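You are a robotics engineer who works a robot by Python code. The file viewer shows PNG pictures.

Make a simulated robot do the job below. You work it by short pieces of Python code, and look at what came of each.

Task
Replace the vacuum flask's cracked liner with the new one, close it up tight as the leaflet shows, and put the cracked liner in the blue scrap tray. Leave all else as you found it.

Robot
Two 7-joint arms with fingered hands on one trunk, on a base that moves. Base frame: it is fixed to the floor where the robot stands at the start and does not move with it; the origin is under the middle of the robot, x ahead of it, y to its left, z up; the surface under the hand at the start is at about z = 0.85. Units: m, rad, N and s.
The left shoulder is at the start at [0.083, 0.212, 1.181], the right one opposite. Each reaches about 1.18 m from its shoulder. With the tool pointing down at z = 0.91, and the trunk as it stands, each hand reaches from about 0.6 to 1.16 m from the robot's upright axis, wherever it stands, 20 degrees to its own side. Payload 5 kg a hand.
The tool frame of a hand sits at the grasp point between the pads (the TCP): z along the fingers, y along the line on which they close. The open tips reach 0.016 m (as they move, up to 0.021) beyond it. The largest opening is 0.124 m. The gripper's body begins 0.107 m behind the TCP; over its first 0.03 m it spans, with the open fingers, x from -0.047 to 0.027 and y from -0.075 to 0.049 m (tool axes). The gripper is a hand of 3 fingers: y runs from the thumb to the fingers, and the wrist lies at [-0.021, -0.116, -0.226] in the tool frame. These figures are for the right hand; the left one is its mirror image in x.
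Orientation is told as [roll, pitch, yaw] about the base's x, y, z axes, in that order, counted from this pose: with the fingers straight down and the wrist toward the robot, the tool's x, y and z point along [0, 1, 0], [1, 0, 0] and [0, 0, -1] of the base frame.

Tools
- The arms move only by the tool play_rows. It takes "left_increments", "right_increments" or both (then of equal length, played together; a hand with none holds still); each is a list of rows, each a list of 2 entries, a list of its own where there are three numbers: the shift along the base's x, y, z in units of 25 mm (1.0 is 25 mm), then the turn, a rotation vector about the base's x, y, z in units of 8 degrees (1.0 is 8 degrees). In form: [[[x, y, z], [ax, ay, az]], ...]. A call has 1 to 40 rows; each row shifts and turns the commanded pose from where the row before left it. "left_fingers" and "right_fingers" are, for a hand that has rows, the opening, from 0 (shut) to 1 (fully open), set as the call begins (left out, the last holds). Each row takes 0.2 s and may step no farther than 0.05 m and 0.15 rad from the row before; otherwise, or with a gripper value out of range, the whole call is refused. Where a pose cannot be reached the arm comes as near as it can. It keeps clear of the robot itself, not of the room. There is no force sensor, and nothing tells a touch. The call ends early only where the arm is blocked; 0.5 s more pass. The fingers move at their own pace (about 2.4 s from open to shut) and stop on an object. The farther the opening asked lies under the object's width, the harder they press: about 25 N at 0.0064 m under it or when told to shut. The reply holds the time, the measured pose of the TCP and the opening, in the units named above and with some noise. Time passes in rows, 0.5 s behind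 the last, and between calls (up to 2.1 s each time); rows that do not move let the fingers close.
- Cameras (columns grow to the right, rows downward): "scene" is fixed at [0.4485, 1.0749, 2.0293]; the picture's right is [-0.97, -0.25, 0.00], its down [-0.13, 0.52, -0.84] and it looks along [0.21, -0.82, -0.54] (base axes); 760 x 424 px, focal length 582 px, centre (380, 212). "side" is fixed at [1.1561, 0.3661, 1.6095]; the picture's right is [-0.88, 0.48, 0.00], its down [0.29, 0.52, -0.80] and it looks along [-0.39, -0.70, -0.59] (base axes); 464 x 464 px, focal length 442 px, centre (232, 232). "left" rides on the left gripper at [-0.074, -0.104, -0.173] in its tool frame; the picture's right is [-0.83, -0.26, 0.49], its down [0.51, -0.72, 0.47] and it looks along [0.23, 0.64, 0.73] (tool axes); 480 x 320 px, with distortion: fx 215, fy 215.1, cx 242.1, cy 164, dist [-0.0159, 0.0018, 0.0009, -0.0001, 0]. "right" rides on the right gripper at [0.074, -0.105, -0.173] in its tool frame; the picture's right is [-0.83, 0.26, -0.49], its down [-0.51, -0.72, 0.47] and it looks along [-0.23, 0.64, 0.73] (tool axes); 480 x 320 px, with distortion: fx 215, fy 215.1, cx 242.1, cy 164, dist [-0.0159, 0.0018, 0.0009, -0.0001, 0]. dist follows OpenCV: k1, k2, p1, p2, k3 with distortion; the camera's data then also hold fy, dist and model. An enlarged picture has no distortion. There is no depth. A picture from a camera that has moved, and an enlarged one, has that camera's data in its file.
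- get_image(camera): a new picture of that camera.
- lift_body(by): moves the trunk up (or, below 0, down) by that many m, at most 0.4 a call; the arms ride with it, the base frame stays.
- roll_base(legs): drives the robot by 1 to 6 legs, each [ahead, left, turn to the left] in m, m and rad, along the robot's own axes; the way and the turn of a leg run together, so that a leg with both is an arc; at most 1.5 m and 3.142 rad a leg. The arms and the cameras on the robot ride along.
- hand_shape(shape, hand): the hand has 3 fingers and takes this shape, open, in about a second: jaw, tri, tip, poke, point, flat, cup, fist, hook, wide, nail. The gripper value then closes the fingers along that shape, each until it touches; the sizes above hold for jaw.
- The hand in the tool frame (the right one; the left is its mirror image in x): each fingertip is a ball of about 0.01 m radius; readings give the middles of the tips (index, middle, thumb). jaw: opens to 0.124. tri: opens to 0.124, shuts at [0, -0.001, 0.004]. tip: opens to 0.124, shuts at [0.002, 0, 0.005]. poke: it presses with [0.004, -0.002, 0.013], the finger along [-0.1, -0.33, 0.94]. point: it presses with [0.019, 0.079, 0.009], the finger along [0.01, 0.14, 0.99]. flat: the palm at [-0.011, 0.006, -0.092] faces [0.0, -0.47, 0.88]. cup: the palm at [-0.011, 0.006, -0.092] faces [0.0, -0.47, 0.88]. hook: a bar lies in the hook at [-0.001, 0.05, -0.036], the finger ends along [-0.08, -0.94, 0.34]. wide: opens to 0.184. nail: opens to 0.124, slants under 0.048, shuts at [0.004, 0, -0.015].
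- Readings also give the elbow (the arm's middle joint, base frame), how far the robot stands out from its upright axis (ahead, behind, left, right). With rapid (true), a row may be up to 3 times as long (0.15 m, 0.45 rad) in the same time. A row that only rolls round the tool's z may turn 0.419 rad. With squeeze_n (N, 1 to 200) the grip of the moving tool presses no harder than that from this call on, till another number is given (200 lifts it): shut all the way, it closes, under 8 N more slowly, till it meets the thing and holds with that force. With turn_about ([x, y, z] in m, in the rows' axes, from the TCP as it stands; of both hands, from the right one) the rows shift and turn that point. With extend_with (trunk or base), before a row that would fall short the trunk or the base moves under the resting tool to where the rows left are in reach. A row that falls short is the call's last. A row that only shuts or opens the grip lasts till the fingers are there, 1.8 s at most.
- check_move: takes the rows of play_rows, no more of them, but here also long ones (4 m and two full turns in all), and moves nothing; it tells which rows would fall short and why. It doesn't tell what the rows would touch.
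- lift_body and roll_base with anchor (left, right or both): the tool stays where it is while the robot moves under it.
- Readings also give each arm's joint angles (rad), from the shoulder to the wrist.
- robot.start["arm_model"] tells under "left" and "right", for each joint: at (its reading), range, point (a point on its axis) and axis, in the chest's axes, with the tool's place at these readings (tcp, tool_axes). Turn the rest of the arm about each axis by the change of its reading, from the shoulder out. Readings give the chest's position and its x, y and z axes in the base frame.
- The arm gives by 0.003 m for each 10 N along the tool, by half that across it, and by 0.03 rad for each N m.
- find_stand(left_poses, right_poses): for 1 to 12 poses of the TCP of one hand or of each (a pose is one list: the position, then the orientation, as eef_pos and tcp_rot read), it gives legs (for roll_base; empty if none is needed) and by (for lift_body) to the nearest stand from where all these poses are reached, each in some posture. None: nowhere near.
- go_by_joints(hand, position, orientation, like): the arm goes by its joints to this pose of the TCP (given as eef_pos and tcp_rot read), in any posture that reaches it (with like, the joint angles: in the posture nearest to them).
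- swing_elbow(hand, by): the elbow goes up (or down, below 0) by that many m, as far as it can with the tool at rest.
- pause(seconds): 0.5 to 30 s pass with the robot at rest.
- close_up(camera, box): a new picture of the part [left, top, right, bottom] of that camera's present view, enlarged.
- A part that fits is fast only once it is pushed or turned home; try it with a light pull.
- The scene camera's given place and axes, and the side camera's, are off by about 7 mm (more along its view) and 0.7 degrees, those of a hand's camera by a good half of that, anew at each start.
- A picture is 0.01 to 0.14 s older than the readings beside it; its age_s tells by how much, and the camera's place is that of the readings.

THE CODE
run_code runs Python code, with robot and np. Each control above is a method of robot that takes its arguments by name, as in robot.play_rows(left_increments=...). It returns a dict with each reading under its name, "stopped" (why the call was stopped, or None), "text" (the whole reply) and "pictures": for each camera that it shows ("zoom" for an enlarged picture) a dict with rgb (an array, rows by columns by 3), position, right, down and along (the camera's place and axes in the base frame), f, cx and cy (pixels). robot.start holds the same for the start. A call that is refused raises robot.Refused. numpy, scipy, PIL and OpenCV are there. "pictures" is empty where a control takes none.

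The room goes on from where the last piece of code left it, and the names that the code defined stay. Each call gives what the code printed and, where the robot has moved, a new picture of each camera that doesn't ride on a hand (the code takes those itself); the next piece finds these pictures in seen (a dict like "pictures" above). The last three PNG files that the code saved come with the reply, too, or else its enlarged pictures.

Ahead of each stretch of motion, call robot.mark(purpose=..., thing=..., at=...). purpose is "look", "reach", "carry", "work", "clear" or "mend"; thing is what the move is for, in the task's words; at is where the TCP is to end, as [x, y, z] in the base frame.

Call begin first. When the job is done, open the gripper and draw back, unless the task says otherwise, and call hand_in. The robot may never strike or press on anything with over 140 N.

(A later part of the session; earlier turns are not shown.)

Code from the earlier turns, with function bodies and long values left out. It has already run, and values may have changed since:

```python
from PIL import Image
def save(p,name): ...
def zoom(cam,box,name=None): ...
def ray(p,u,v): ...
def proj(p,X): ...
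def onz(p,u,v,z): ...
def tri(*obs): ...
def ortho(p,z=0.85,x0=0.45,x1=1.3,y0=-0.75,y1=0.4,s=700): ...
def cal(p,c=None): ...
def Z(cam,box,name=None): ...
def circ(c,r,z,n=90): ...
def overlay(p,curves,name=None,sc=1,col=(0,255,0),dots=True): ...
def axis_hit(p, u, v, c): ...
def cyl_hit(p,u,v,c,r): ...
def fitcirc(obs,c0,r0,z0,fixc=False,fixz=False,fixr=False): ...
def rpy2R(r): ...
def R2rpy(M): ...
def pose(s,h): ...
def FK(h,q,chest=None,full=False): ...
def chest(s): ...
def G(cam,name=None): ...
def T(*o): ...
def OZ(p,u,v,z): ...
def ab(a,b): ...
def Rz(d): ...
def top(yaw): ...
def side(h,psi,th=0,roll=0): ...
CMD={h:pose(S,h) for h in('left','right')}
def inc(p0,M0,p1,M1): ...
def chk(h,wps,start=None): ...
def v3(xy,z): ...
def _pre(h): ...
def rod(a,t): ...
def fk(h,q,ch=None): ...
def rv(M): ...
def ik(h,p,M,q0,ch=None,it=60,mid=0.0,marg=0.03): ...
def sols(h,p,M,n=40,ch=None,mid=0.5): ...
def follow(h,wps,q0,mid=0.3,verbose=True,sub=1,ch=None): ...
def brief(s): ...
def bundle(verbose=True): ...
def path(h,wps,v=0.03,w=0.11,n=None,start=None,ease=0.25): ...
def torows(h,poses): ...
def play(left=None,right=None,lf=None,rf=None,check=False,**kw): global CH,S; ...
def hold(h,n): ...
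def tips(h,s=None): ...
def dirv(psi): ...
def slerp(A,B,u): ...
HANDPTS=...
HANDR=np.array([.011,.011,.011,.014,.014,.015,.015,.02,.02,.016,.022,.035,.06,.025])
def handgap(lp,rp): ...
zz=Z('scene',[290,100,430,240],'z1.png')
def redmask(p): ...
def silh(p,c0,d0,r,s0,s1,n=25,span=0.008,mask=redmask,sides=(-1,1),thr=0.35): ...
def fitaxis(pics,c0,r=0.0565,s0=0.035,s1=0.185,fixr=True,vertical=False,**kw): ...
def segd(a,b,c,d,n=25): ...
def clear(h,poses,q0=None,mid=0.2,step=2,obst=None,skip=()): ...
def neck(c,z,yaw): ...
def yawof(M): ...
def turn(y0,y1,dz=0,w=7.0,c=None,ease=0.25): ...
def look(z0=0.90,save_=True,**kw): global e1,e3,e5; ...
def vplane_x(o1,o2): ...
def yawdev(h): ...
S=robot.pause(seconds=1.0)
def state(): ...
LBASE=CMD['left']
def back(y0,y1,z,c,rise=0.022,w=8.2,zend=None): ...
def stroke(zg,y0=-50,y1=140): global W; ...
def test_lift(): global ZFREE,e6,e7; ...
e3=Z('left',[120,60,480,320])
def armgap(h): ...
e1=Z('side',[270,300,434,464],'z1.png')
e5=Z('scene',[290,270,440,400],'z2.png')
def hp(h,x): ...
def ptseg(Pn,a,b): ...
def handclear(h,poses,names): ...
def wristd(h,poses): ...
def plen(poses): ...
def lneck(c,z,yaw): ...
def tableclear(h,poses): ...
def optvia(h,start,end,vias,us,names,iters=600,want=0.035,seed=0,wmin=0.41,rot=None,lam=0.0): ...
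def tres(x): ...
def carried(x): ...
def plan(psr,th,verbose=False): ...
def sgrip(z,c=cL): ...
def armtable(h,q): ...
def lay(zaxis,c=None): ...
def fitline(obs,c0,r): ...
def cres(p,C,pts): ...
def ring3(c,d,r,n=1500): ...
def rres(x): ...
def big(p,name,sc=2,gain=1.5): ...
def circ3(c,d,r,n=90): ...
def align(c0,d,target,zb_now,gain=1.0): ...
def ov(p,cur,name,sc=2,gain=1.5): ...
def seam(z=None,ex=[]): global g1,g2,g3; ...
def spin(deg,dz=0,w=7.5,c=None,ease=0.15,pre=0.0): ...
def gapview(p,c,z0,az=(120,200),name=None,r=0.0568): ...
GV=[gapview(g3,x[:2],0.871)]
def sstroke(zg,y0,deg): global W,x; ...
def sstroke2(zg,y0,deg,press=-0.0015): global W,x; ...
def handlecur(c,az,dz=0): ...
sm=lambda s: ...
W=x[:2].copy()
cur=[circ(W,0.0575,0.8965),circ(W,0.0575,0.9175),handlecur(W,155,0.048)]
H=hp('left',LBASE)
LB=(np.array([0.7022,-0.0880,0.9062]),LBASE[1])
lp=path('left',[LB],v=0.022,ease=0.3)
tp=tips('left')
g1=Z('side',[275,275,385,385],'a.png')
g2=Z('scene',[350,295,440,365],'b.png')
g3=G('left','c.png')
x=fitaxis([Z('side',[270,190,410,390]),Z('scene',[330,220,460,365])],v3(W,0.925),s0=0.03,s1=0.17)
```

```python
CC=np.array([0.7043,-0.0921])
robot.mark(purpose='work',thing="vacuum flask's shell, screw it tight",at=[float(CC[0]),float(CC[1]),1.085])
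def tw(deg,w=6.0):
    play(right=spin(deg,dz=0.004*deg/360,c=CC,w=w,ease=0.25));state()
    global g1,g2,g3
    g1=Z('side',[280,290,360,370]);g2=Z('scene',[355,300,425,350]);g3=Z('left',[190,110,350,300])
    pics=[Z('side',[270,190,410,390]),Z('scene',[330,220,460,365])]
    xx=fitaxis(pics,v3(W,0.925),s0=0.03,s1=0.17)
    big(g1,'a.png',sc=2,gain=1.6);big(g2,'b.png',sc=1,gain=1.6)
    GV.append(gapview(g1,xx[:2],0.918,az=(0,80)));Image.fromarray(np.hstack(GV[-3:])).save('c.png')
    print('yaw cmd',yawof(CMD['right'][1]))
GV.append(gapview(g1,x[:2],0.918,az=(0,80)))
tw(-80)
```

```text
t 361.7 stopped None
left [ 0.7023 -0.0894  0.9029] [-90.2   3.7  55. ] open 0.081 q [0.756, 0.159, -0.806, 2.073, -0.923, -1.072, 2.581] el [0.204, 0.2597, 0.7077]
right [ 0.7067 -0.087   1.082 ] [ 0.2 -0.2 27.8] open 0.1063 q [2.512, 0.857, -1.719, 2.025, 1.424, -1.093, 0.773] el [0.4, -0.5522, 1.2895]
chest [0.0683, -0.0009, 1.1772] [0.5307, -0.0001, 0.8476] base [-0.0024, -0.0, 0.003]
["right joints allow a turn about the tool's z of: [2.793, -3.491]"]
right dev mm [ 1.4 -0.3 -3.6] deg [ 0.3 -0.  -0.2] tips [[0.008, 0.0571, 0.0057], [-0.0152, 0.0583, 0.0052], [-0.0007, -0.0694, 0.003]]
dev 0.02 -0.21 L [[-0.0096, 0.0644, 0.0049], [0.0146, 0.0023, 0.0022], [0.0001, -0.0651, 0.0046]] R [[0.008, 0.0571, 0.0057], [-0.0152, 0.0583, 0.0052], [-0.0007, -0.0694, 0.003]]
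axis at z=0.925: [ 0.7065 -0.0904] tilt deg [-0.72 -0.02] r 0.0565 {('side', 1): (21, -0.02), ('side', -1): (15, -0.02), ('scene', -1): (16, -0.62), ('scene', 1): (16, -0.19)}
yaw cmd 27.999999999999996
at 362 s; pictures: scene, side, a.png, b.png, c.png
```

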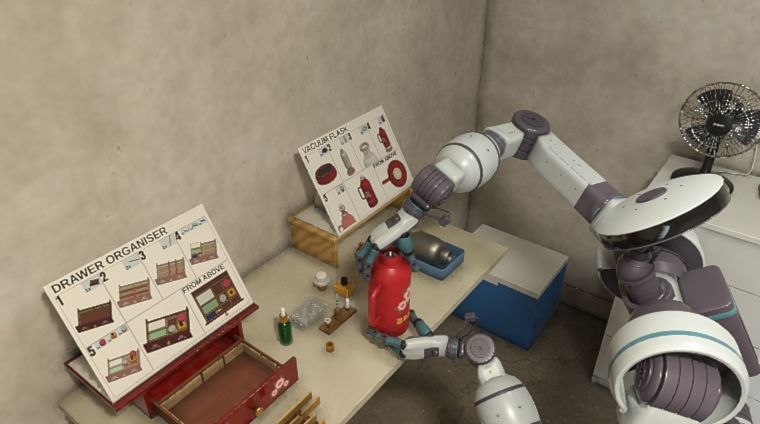

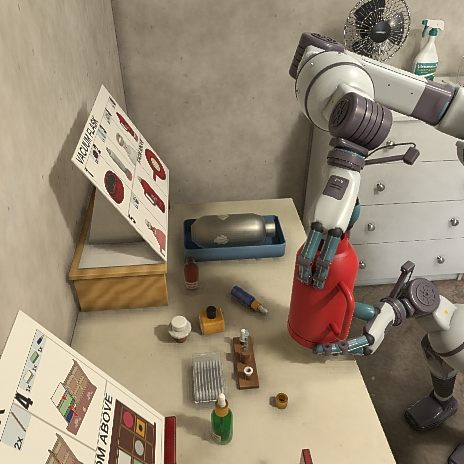

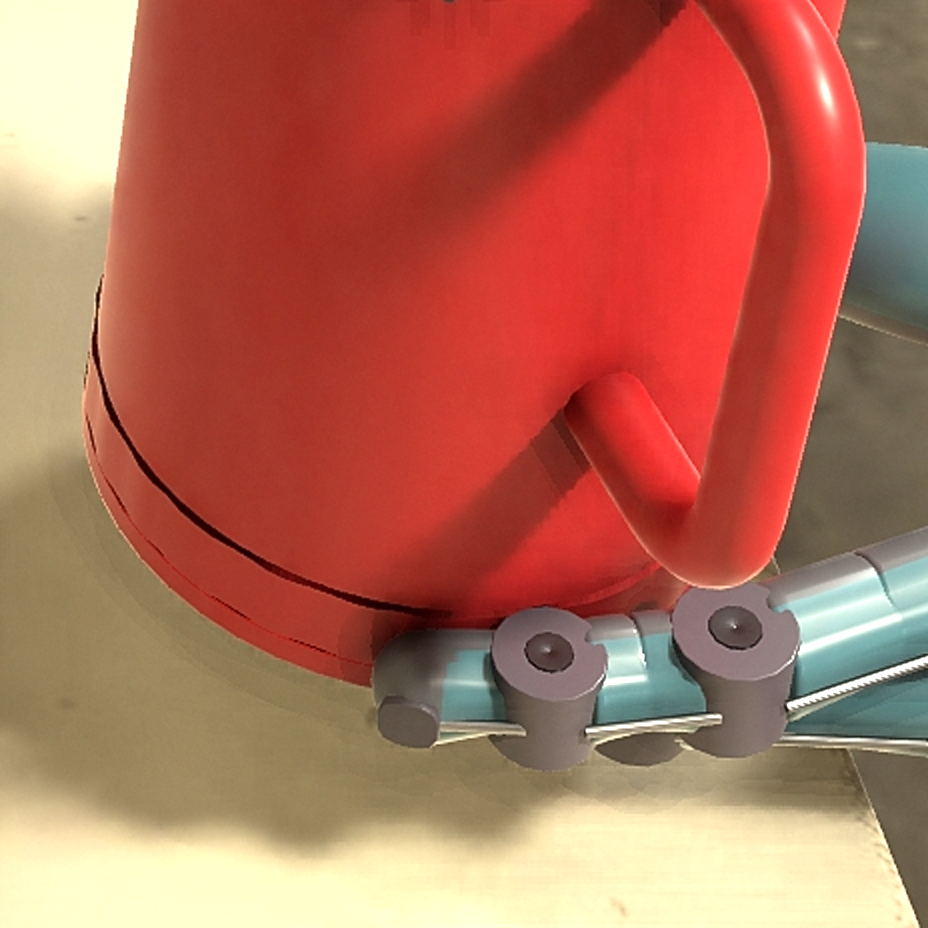

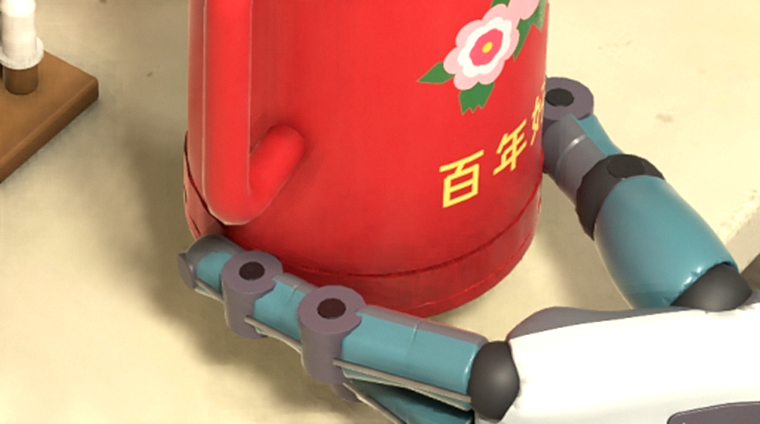

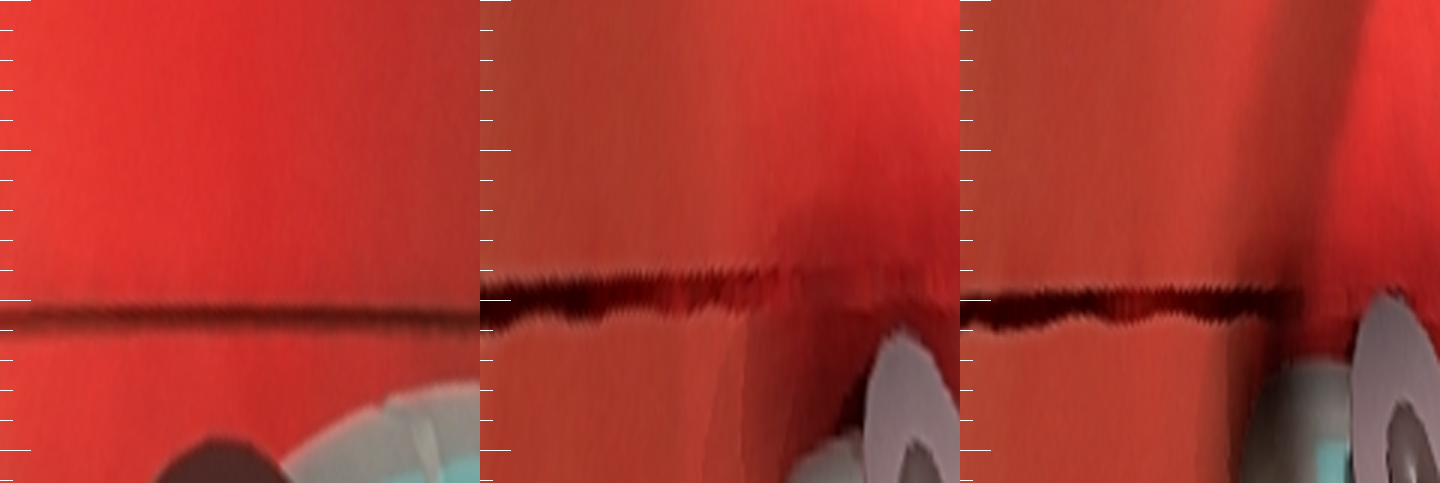

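```python
tw(-30,w=5)
```

```text
t 363.8 stopped None
left [ 0.7023 -0.0888  0.903 ] [-90.2   3.7  55. ] open 0.0821 q [0.754, 0.159, -0.806, 2.072, -0.923, -1.07, 2.583] el [0.1998, 0.263, 0.7062]
right [ 0.7096 -0.0893  1.0822] [ 0.2 -0.1 -2.4] open 0.1064 q [2.573, 0.757, -1.778, 2.059, 1.264, -1.361, 1.389] el [0.4254, -0.512, 1.3204]
chest [0.0685, -0.0007, 1.1775] [0.5306, 0.0, 0.8476] base [-0.0024, -0.0, 0.003]
["right joints allow a turn about the tool's z of: [2.269, -4.014]"]
right dev mm [ 1.7 -1.3 -3.1] deg [ 0.2 -0.1 -0.4] tips [[0.008, 0.0571, 0.0057], [-0.0163, 0.0571, 0.0051], [0.0013, -0.0703, 0.0022]]
dev 0.02 -0.41 L [[-0.0096, 0.0644, 0.0049], [0.0151, 0.0042, 0.0056], [-0.0006, -0.0657, 0.0046]] R [[0.008, 0.0571, 0.0057], [-0.0163, 0.0571, 0.0051], [0.0013, -0.0703, 0.0022]]
axis at z=0.925: [ 0.7078 -0.0898] tilt deg [-0.78 -0.3 ] r 0.0565 {('side', -1): (22, 0.09), ('side', 1): (17, -0.1), ('scene', -1): (16, -0.6), ('scene', 1): (20, -0.19)}
yaw cmd -1.9999999999999996
at 364 s; pictures: scene, side, a.png, b.png, c.png
```

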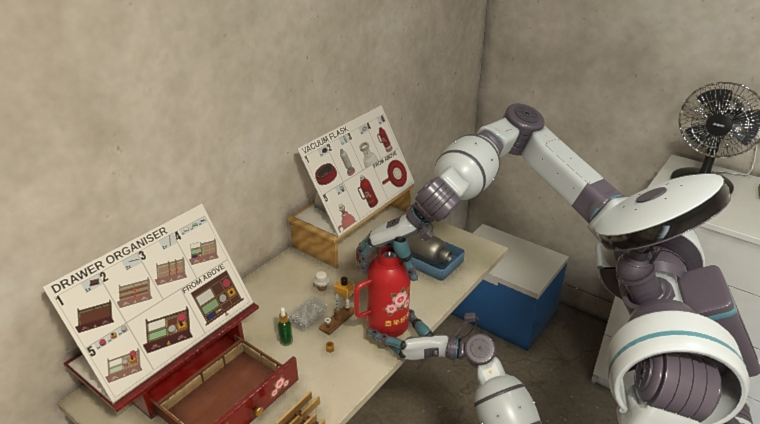

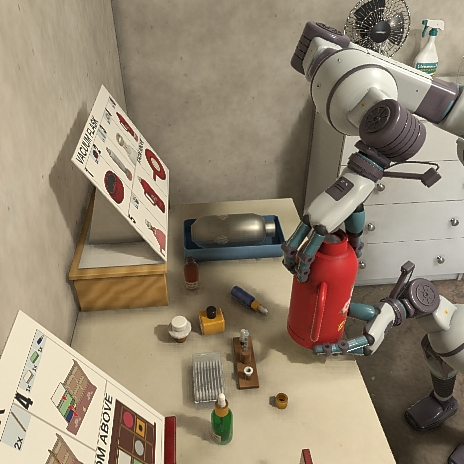

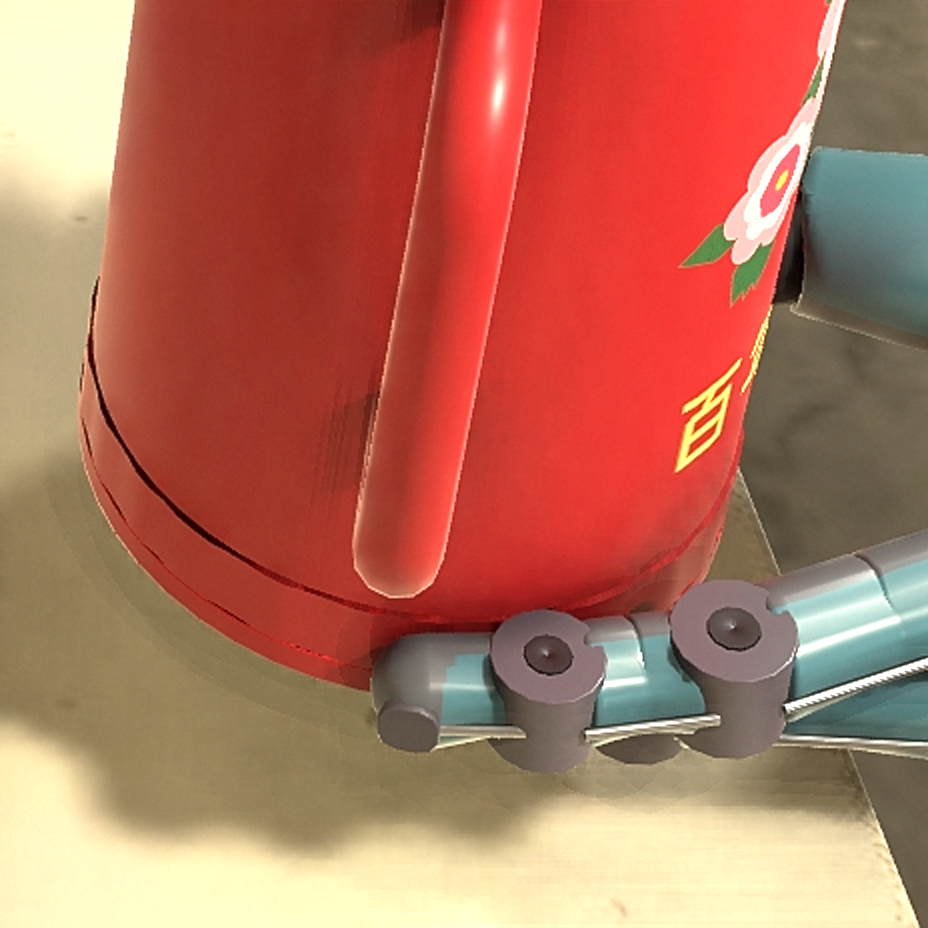

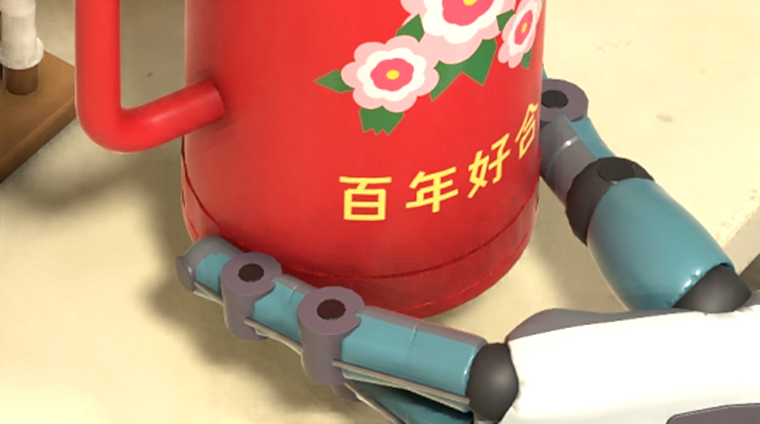

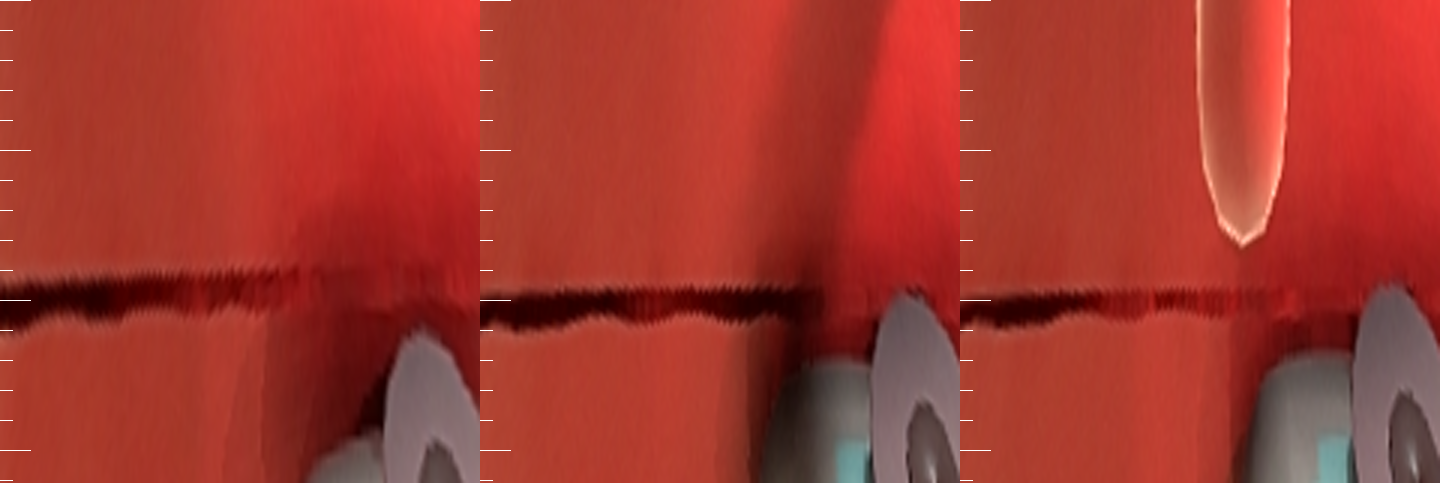

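```python
CC=np.array([0.7040,-0.0915])
tw(-25,w=5)
```

```text
t 365.6 stopped None
left [ 0.702  -0.0892  0.9033] [-90.3   3.6  54.4] open 0.0825 q [0.754, 0.164, -0.808, 2.07, -0.922, -1.061, 2.587] el [0.2037, 0.2641, 0.7047]
right [ 0.7098 -0.0893  1.0806] [  0.2   0.1 -27.1] open 0.1068 q [2.594, 0.648, -1.808, 2.016, 1.293, -1.604, 1.803] el [0.448, -0.4711, 1.3448]
chest [0.0676, 0.001, 1.1804] [0.5291, 0.0, 0.8486] base [-0.0024, -0.0, 0.003]
["right joints allow a turn about the tool's z of: [1.745, -4.363]"]
right dev mm [ 0.8  0.6 -4.4] deg [ 0.2 -0.1 -0.1] tips [[0.0094, 0.057, 0.0053], [-0.0161, 0.0576, 0.0049], [-0.0021, -0.0696, 0.003]]
dev -0.55 -0.1 L [[-0.0096, 0.0644, 0.0049], [0.0151, 0.0042, 0.0056], [-0.0004, -0.0655, 0.0034]] R [[0.0094, 0.057, 0.0053], [-0.0161, 0.0576, 0.0049], [-0.0021, -0.0696, 0.003]]
axis at z=0.925: [ 0.7084 -0.0892] tilt deg [-1.63 -0.72] r 0.0565 {('side', -1): (21, 0.17), ('side', 1): (15, -0.02), ('scene', -1): (15, -0.4), ('scene', 1): (21, -0.25)}
yaw cmd -26.999999999999996
at 366 s; pictures: scene, side, a.png, b.png, c.png
```

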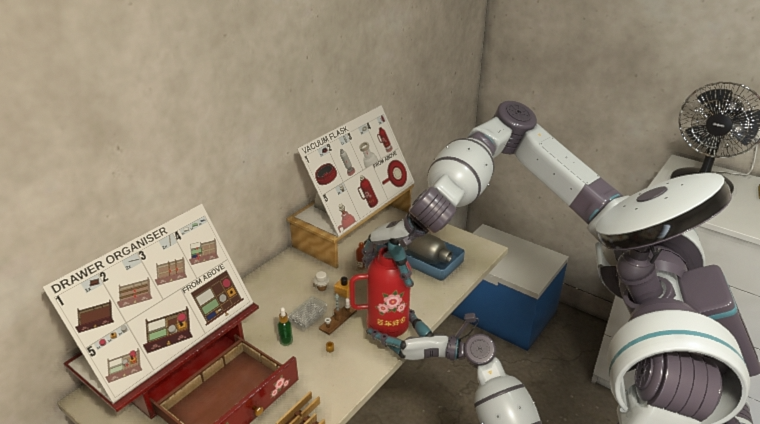

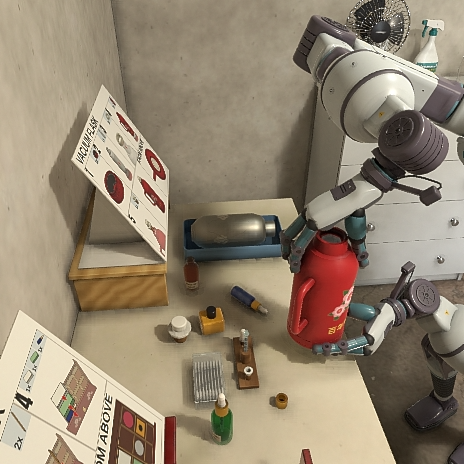

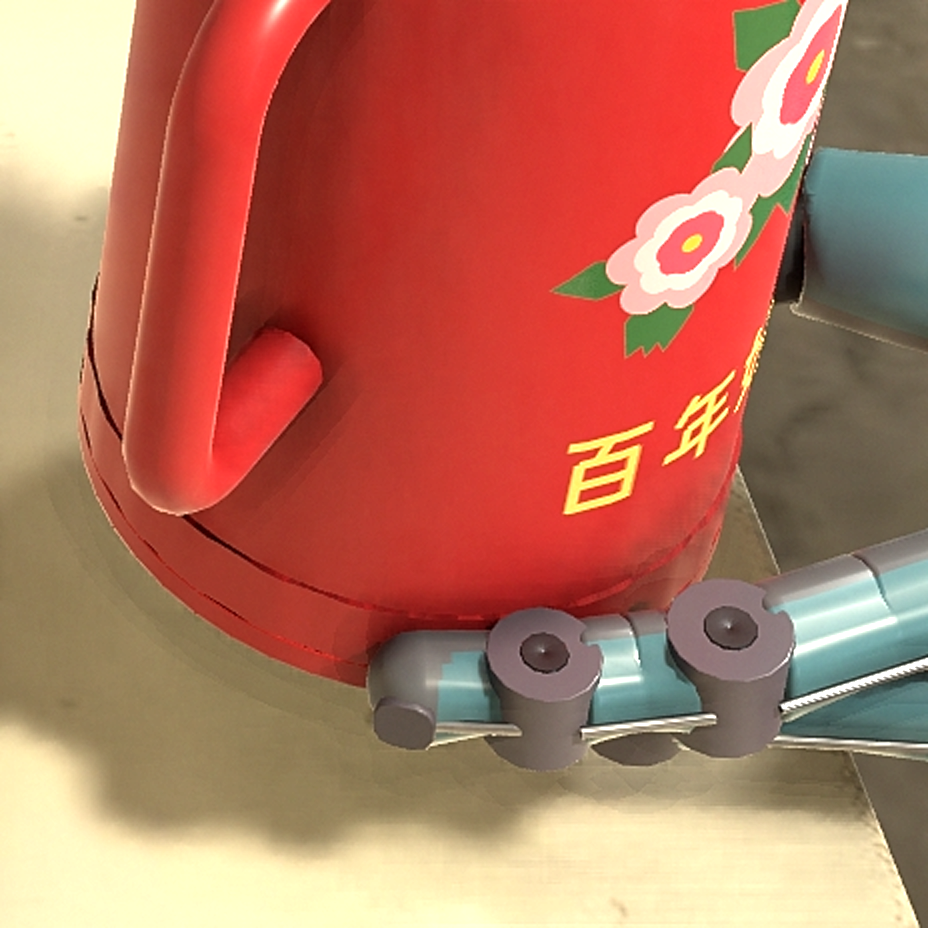

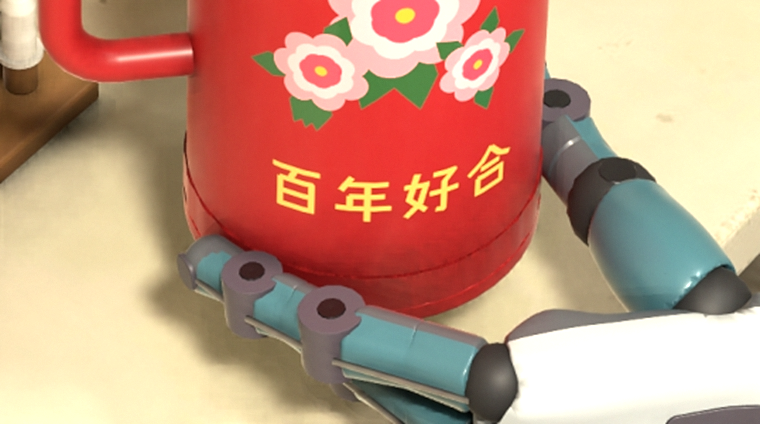

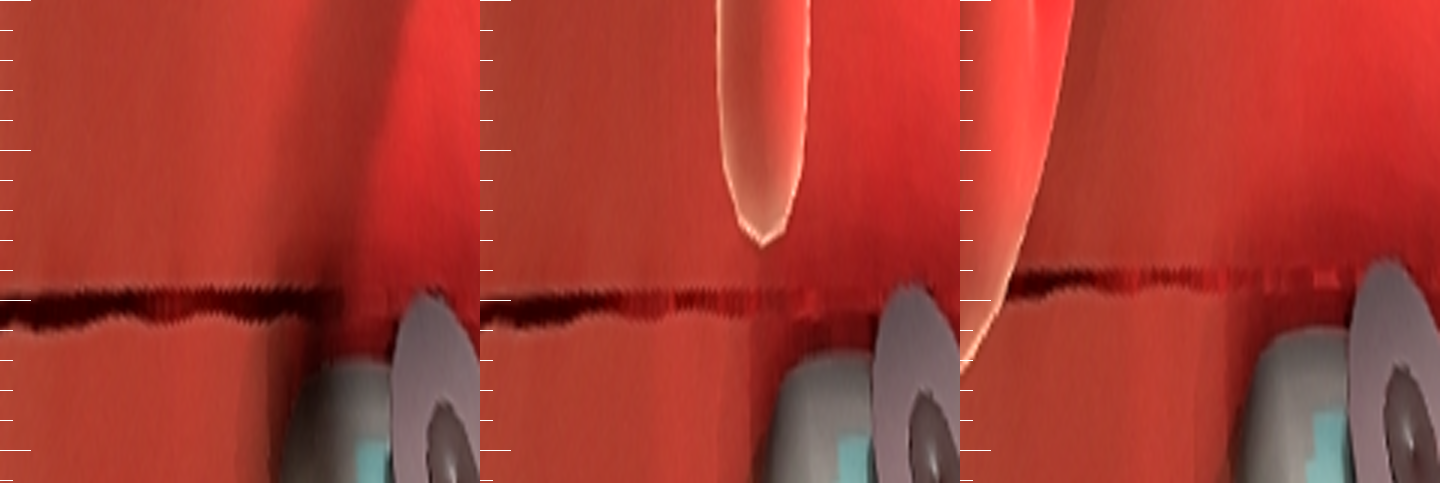

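```python
def full():
    global e1,e5,e3
    e1=Z('side',[270,190,410,390]);e5=Z('scene',[330,220,460,365]);e3=G('left')
    return fitaxis([e1,e5,e3],v3(W,0.925),s0=0.03,s1=0.17)
def hcur(x,az,dz):
    d=np.array([x[2],x[3],1]);C=handlecur(x[:2],az,dz);C[:,:2]+=np.outer(C[:,2]-0.925,x[2:4]);C[:,2]-=(C[:,:2]-x[:2])@x[2:4];return C
x=full()
ov(e1,[hcur(x,20,0.047)],'a.png');ov(e5,[hcur(x,20,0.047)],'b.png',sc=1);big(e3,'c.png')
```

```text
axis at z=0.925: [ 0.7077 -0.0905] tilt deg [-1.21 -0.01] r 0.0565 {('side', -1): (21, 0.02), ('side', 1): (15, -0.04), ('scene', -1): (16, -0.58), ('scene', 1): (20, -0.19), ('left', -1): (19, 0.02), ('left', 1): (10, 0.72)}
at 366 s; pictures: a.png, b.png, c.png
```

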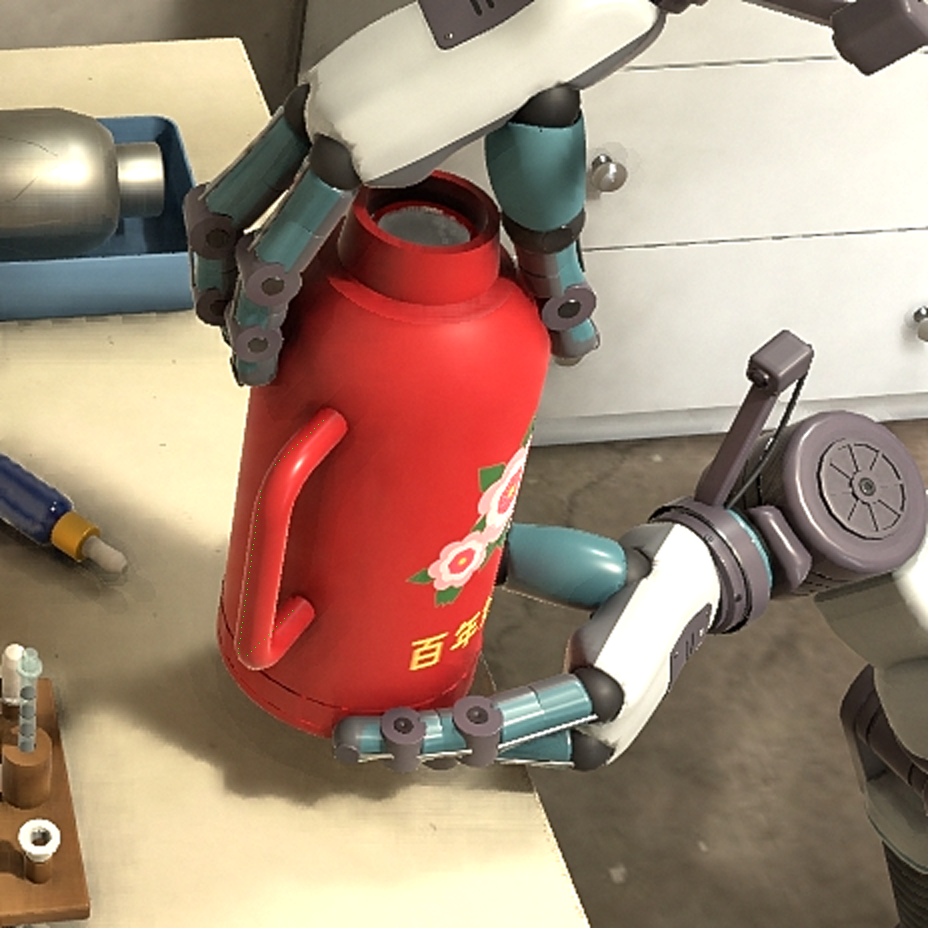

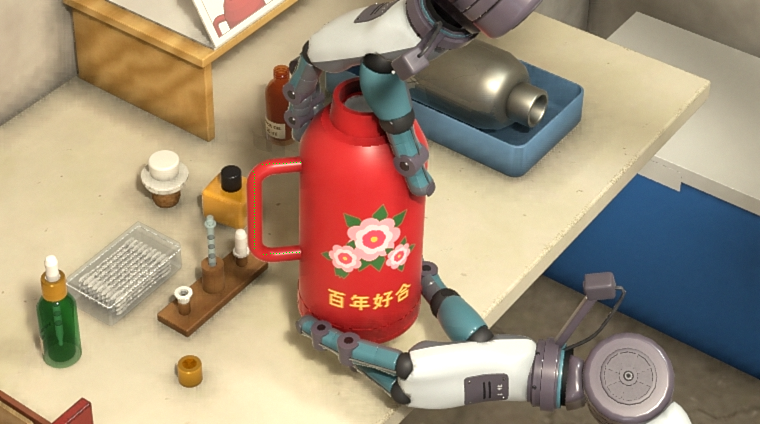

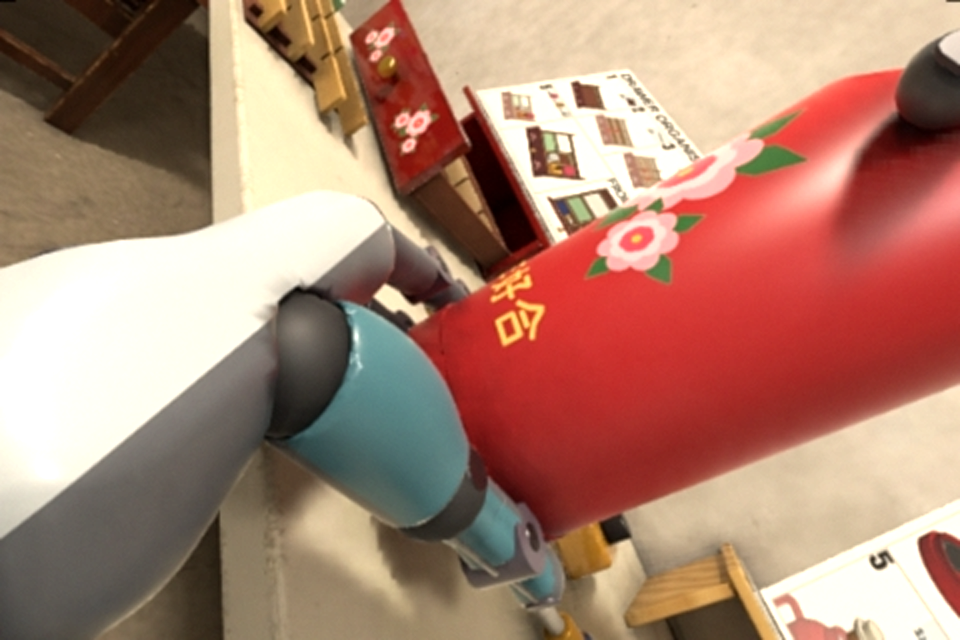

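```python
def tw2(deg,shift=(0,0),w=3.0):
    global CC,x,g1,g2
    rp=spin(deg,dz=0.004*deg/360,c=CC,w=w,ease=0.25);n=len(rp)
    rp=[(q+np.r_[shift,0]*(i+1)/n,Mq) for i,(q,Mq) in enumerate(rp)];CC=CC+np.array(shift)
    play(right=rp);state();print('left pos',pose(S,'left')[0])
    x=full()
    g1=Z('side',[280,290,360,370]);g2=Z('scene',[355,300,425,350])
    y=yawof(CMD['right'][1]);print('yaw cmd',y)
    ov(e1,[hcur(x,y+49,0.047)],'a.png');big(g1,'b.png',sc=2,gain=1.6)
    GV.append(gapview(g2,x[:2],0.918,az=(100,180)));Image.fromarray(np.hstack(GV[-3:])).save('c.png')
GV.append(gapview(g2,x[:2],0.918,az=(100,180)))
tw2(-10,shift=(0.0015,0))
```

```text
t 366.8 stopped None
left [ 0.7034 -0.0887  0.904 ] [-90.2   3.7  54.1] open 0.0818 q [0.754, 0.168, -0.806, 2.073, -0.913, -1.058, 2.585] el [0.2008, 0.2671, 0.7067]
right [ 0.712  -0.0904  1.0811] [  0.1   0.2 -36.4] open 0.1061 q [2.588, 0.606, -1.81, 1.977, 1.332, -1.696, 1.939] el [0.4588, -0.4524, 1.3445]
chest [0.0675, 0.001, 1.1804] [0.529, 0.0, 0.8486] base [-0.0024, -0.0, 0.003]
["right joints allow a turn about the tool's z of: [1.571, -4.538]"]
right dev mm [ 1.3  0.4 -3.8] deg [0.1 0.1 0.6] tips [[0.0088, 0.0563, 0.0047], [-0.0154, 0.0578, 0.0049], [-0.0016, -0.0703, 0.0032]]
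dev -0.84 0.56 L [[-0.0079, 0.0647, 0.0048], [0.0151, 0.0042, 0.0056], [-0.0013, -0.0676, 0.004]] R [[0.0088, 0.0563, 0.0047], [-0.0154, 0.0578, 0.0049], [-0.0016, -0.0703, 0.0032]]
left pos [ 0.7034 -0.0887  0.904 ]
axis at z=0.925: [ 0.7083 -0.0919] tilt deg [-0.93  0.71] r 0.0565 {('side', -1): (15, -0.03), ('side', 1): (10, -0.32), ('scene', -1): (22, -0.36), ('scene', 1): (20, -0.13), ('left', -1): (19, 0.12), ('left', 1): (12, 0.34)}
yaw cmd -36.99999999999999
at 367 s; pictures: scene, side, a.png, b.png, c.png
```

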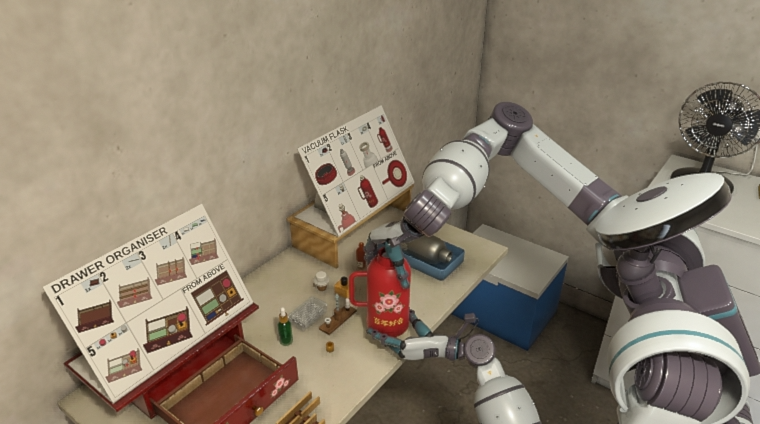

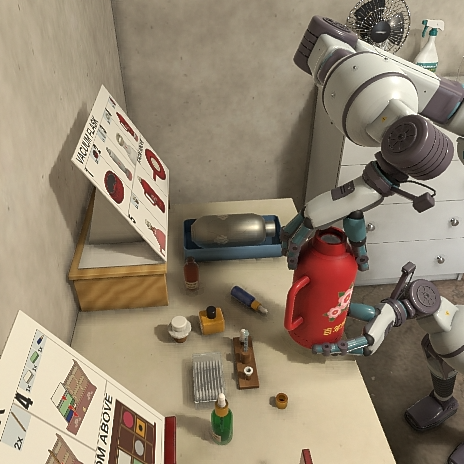

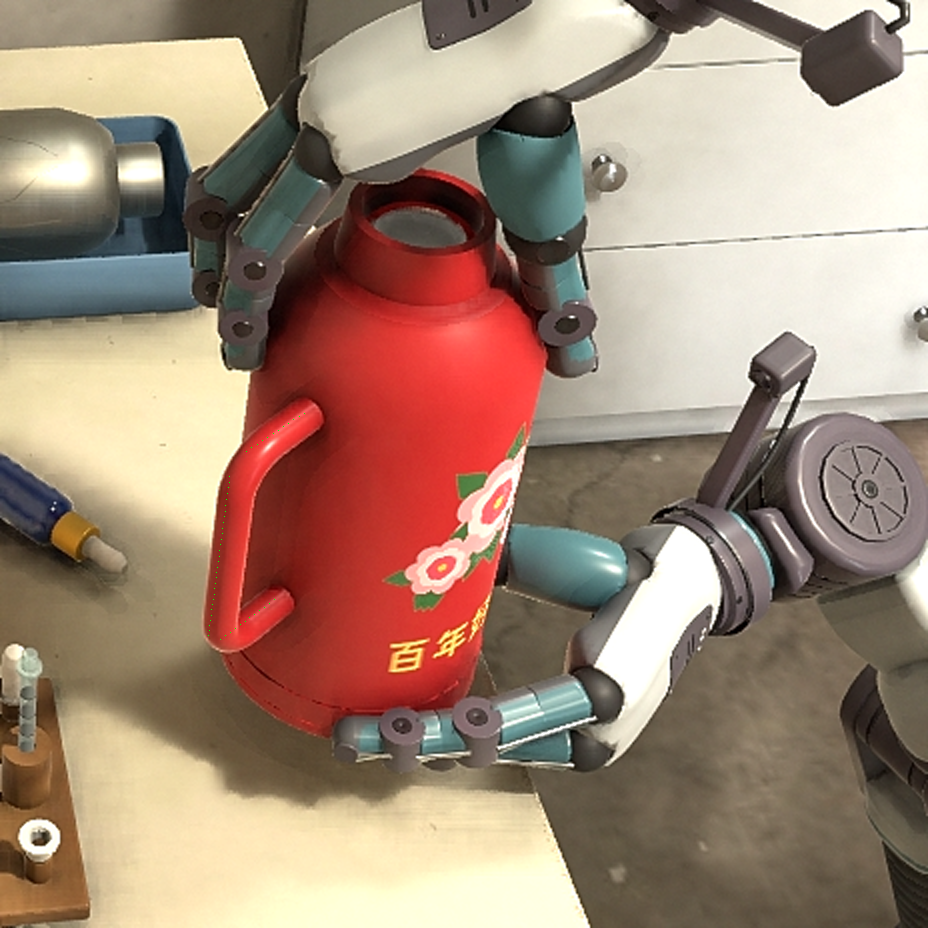

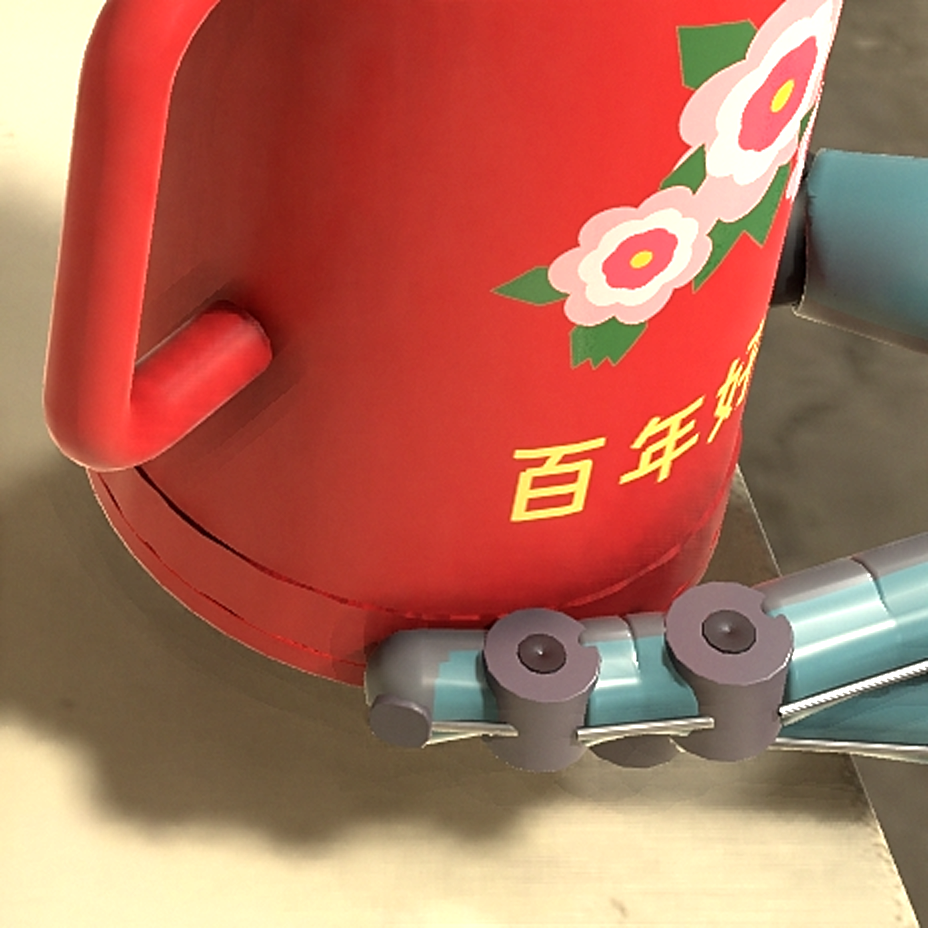

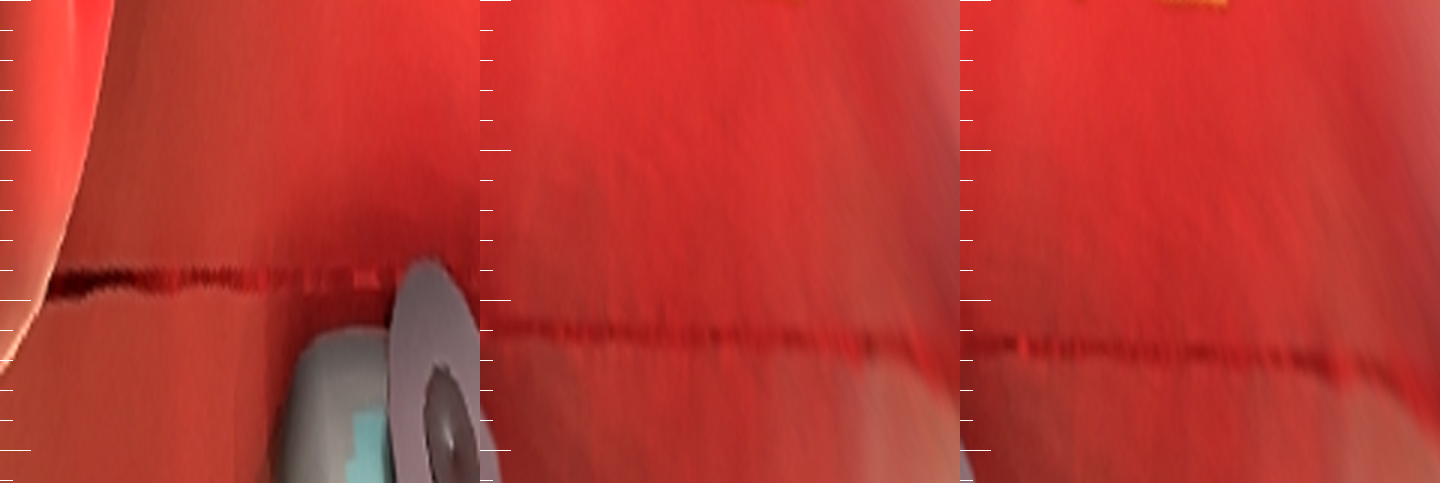

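```python
gprev=g1
tw2(-10)
```

```text
t 368.2 stopped None
left [ 0.7034 -0.0887  0.9039] [-90.1   3.8  53.9] open 0.0818 q [0.756, 0.169, -0.806, 2.075, -0.904, -1.056, 2.583] el [0.2023, 0.2679, 0.7062]
right [ 0.7132 -0.0922  1.0813] [  0.    0.2 -46.3] open 0.1068 q [2.592, 0.564, -1.819, 1.937, 1.384, -1.778, 2.086] el [0.4673, -0.4378, 1.3488]
chest [0.0675, 0.0003, 1.1784] [0.5298, 0.0, 0.8481] base [-0.0024, -0.0, 0.003]
["right joints allow a turn about the tool's z of: [1.396, -4.712]"]
right dev mm [ 2.5 -0.5 -3.5] deg [0.2 0.2 0.7] tips [[0.0091, 0.056, 0.0055], [-0.0149, 0.057, 0.0048], [0.0005, -0.0698, 0.0025]]
dev -1.08 0.71 L [[-0.0084, 0.063, 0.0055], [0.0151, 0.0042, 0.0056], [-0.0013, -0.0676, 0.004]] R [[0.0091, 0.056, 0.0055], [-0.0149, 0.057, 0.0048], [0.0005, -0.0698, 0.0025]]
left pos [ 0.7034 -0.0887  0.9039]
axis at z=0.925: [ 0.7075 -0.0912] tilt deg [-0.27  0.76] r 0.0565 {('side', -1): (15, -0.29), ('side', 1): (18, -0.09), ('scene', -1): (25, -0.35), ('scene', 1): (18, -0.25), ('left', -1): (19, 0.03), ('left', 1): (13, 1.3)}
yaw cmd -47.0
at 368 s; pictures: scene, side, a.png, b.png, c.png
```

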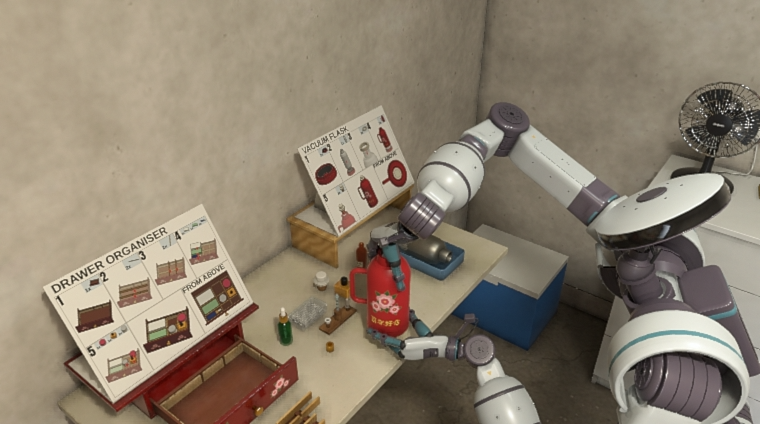

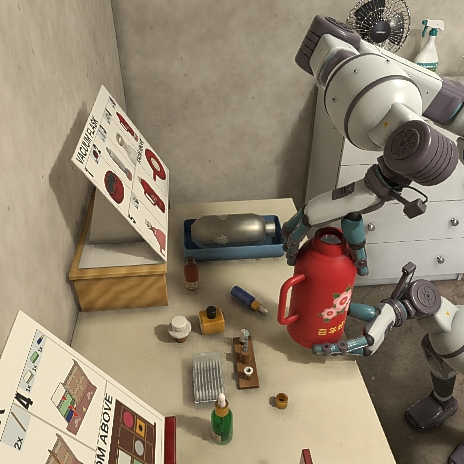

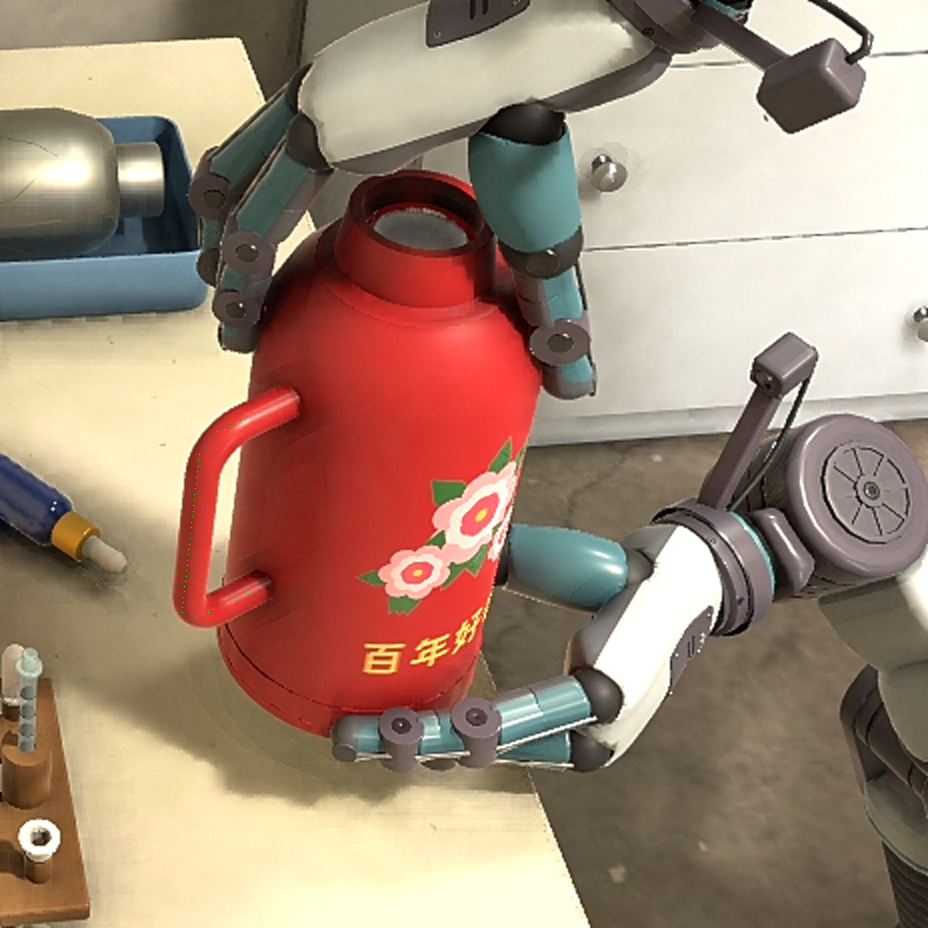

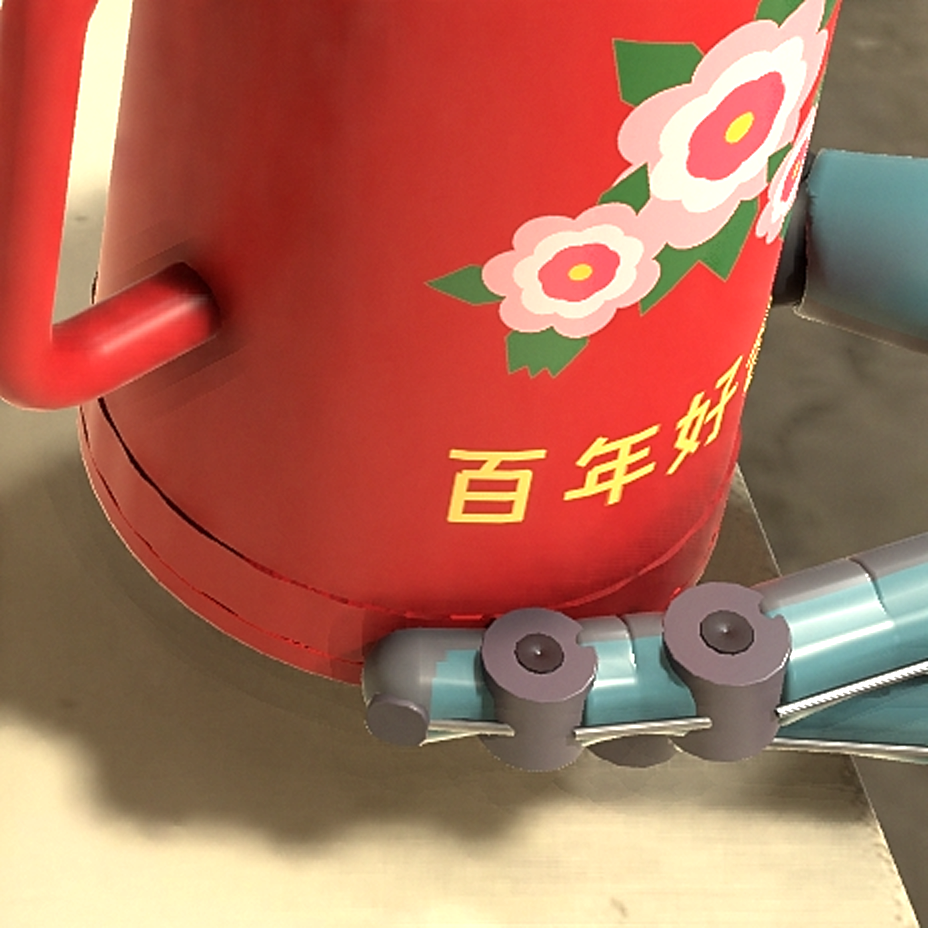

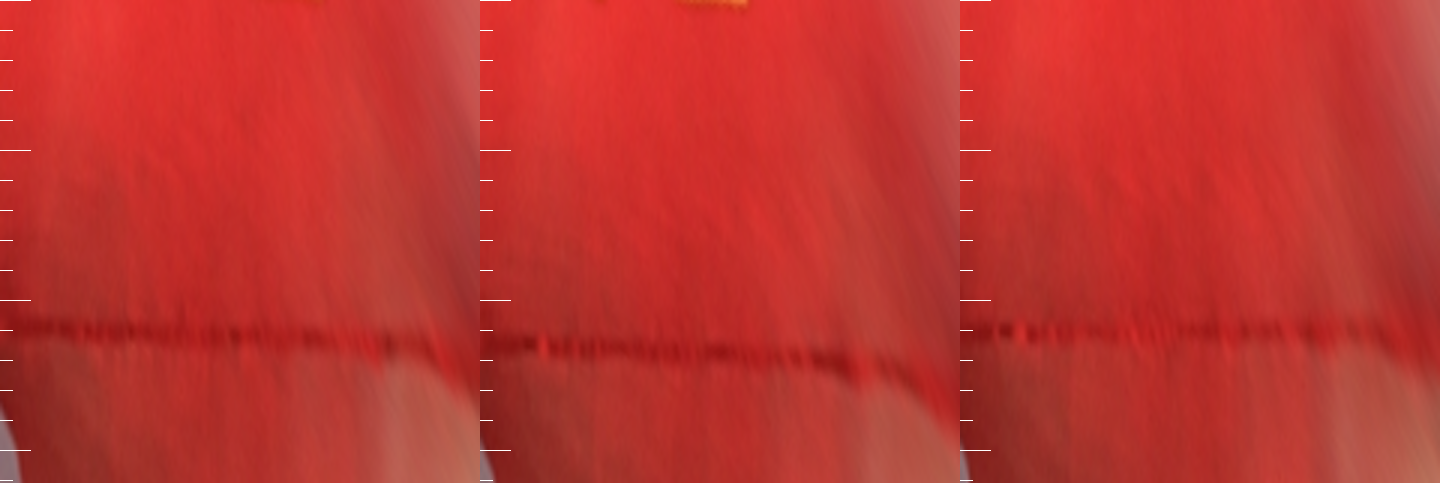

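```python
print(chk('right',[spin(-25,c=CC)[-1]]))
Z('scene',[290,100,420,240],'a.png');Z('side',[60,80,190,270],'b.png')
big(zz,'c.png',sc=1,gain=1.0)
```

```text
every row is in reach
right fingertips at the last pose, as now bent (base frame): [[0.736, -0.145, 1.074], [0.713, -0.153, 1.075], [0.689, -0.027, 1.077]]
at 368 s; pictures: scene, side, a.png, b.png, c.png
```

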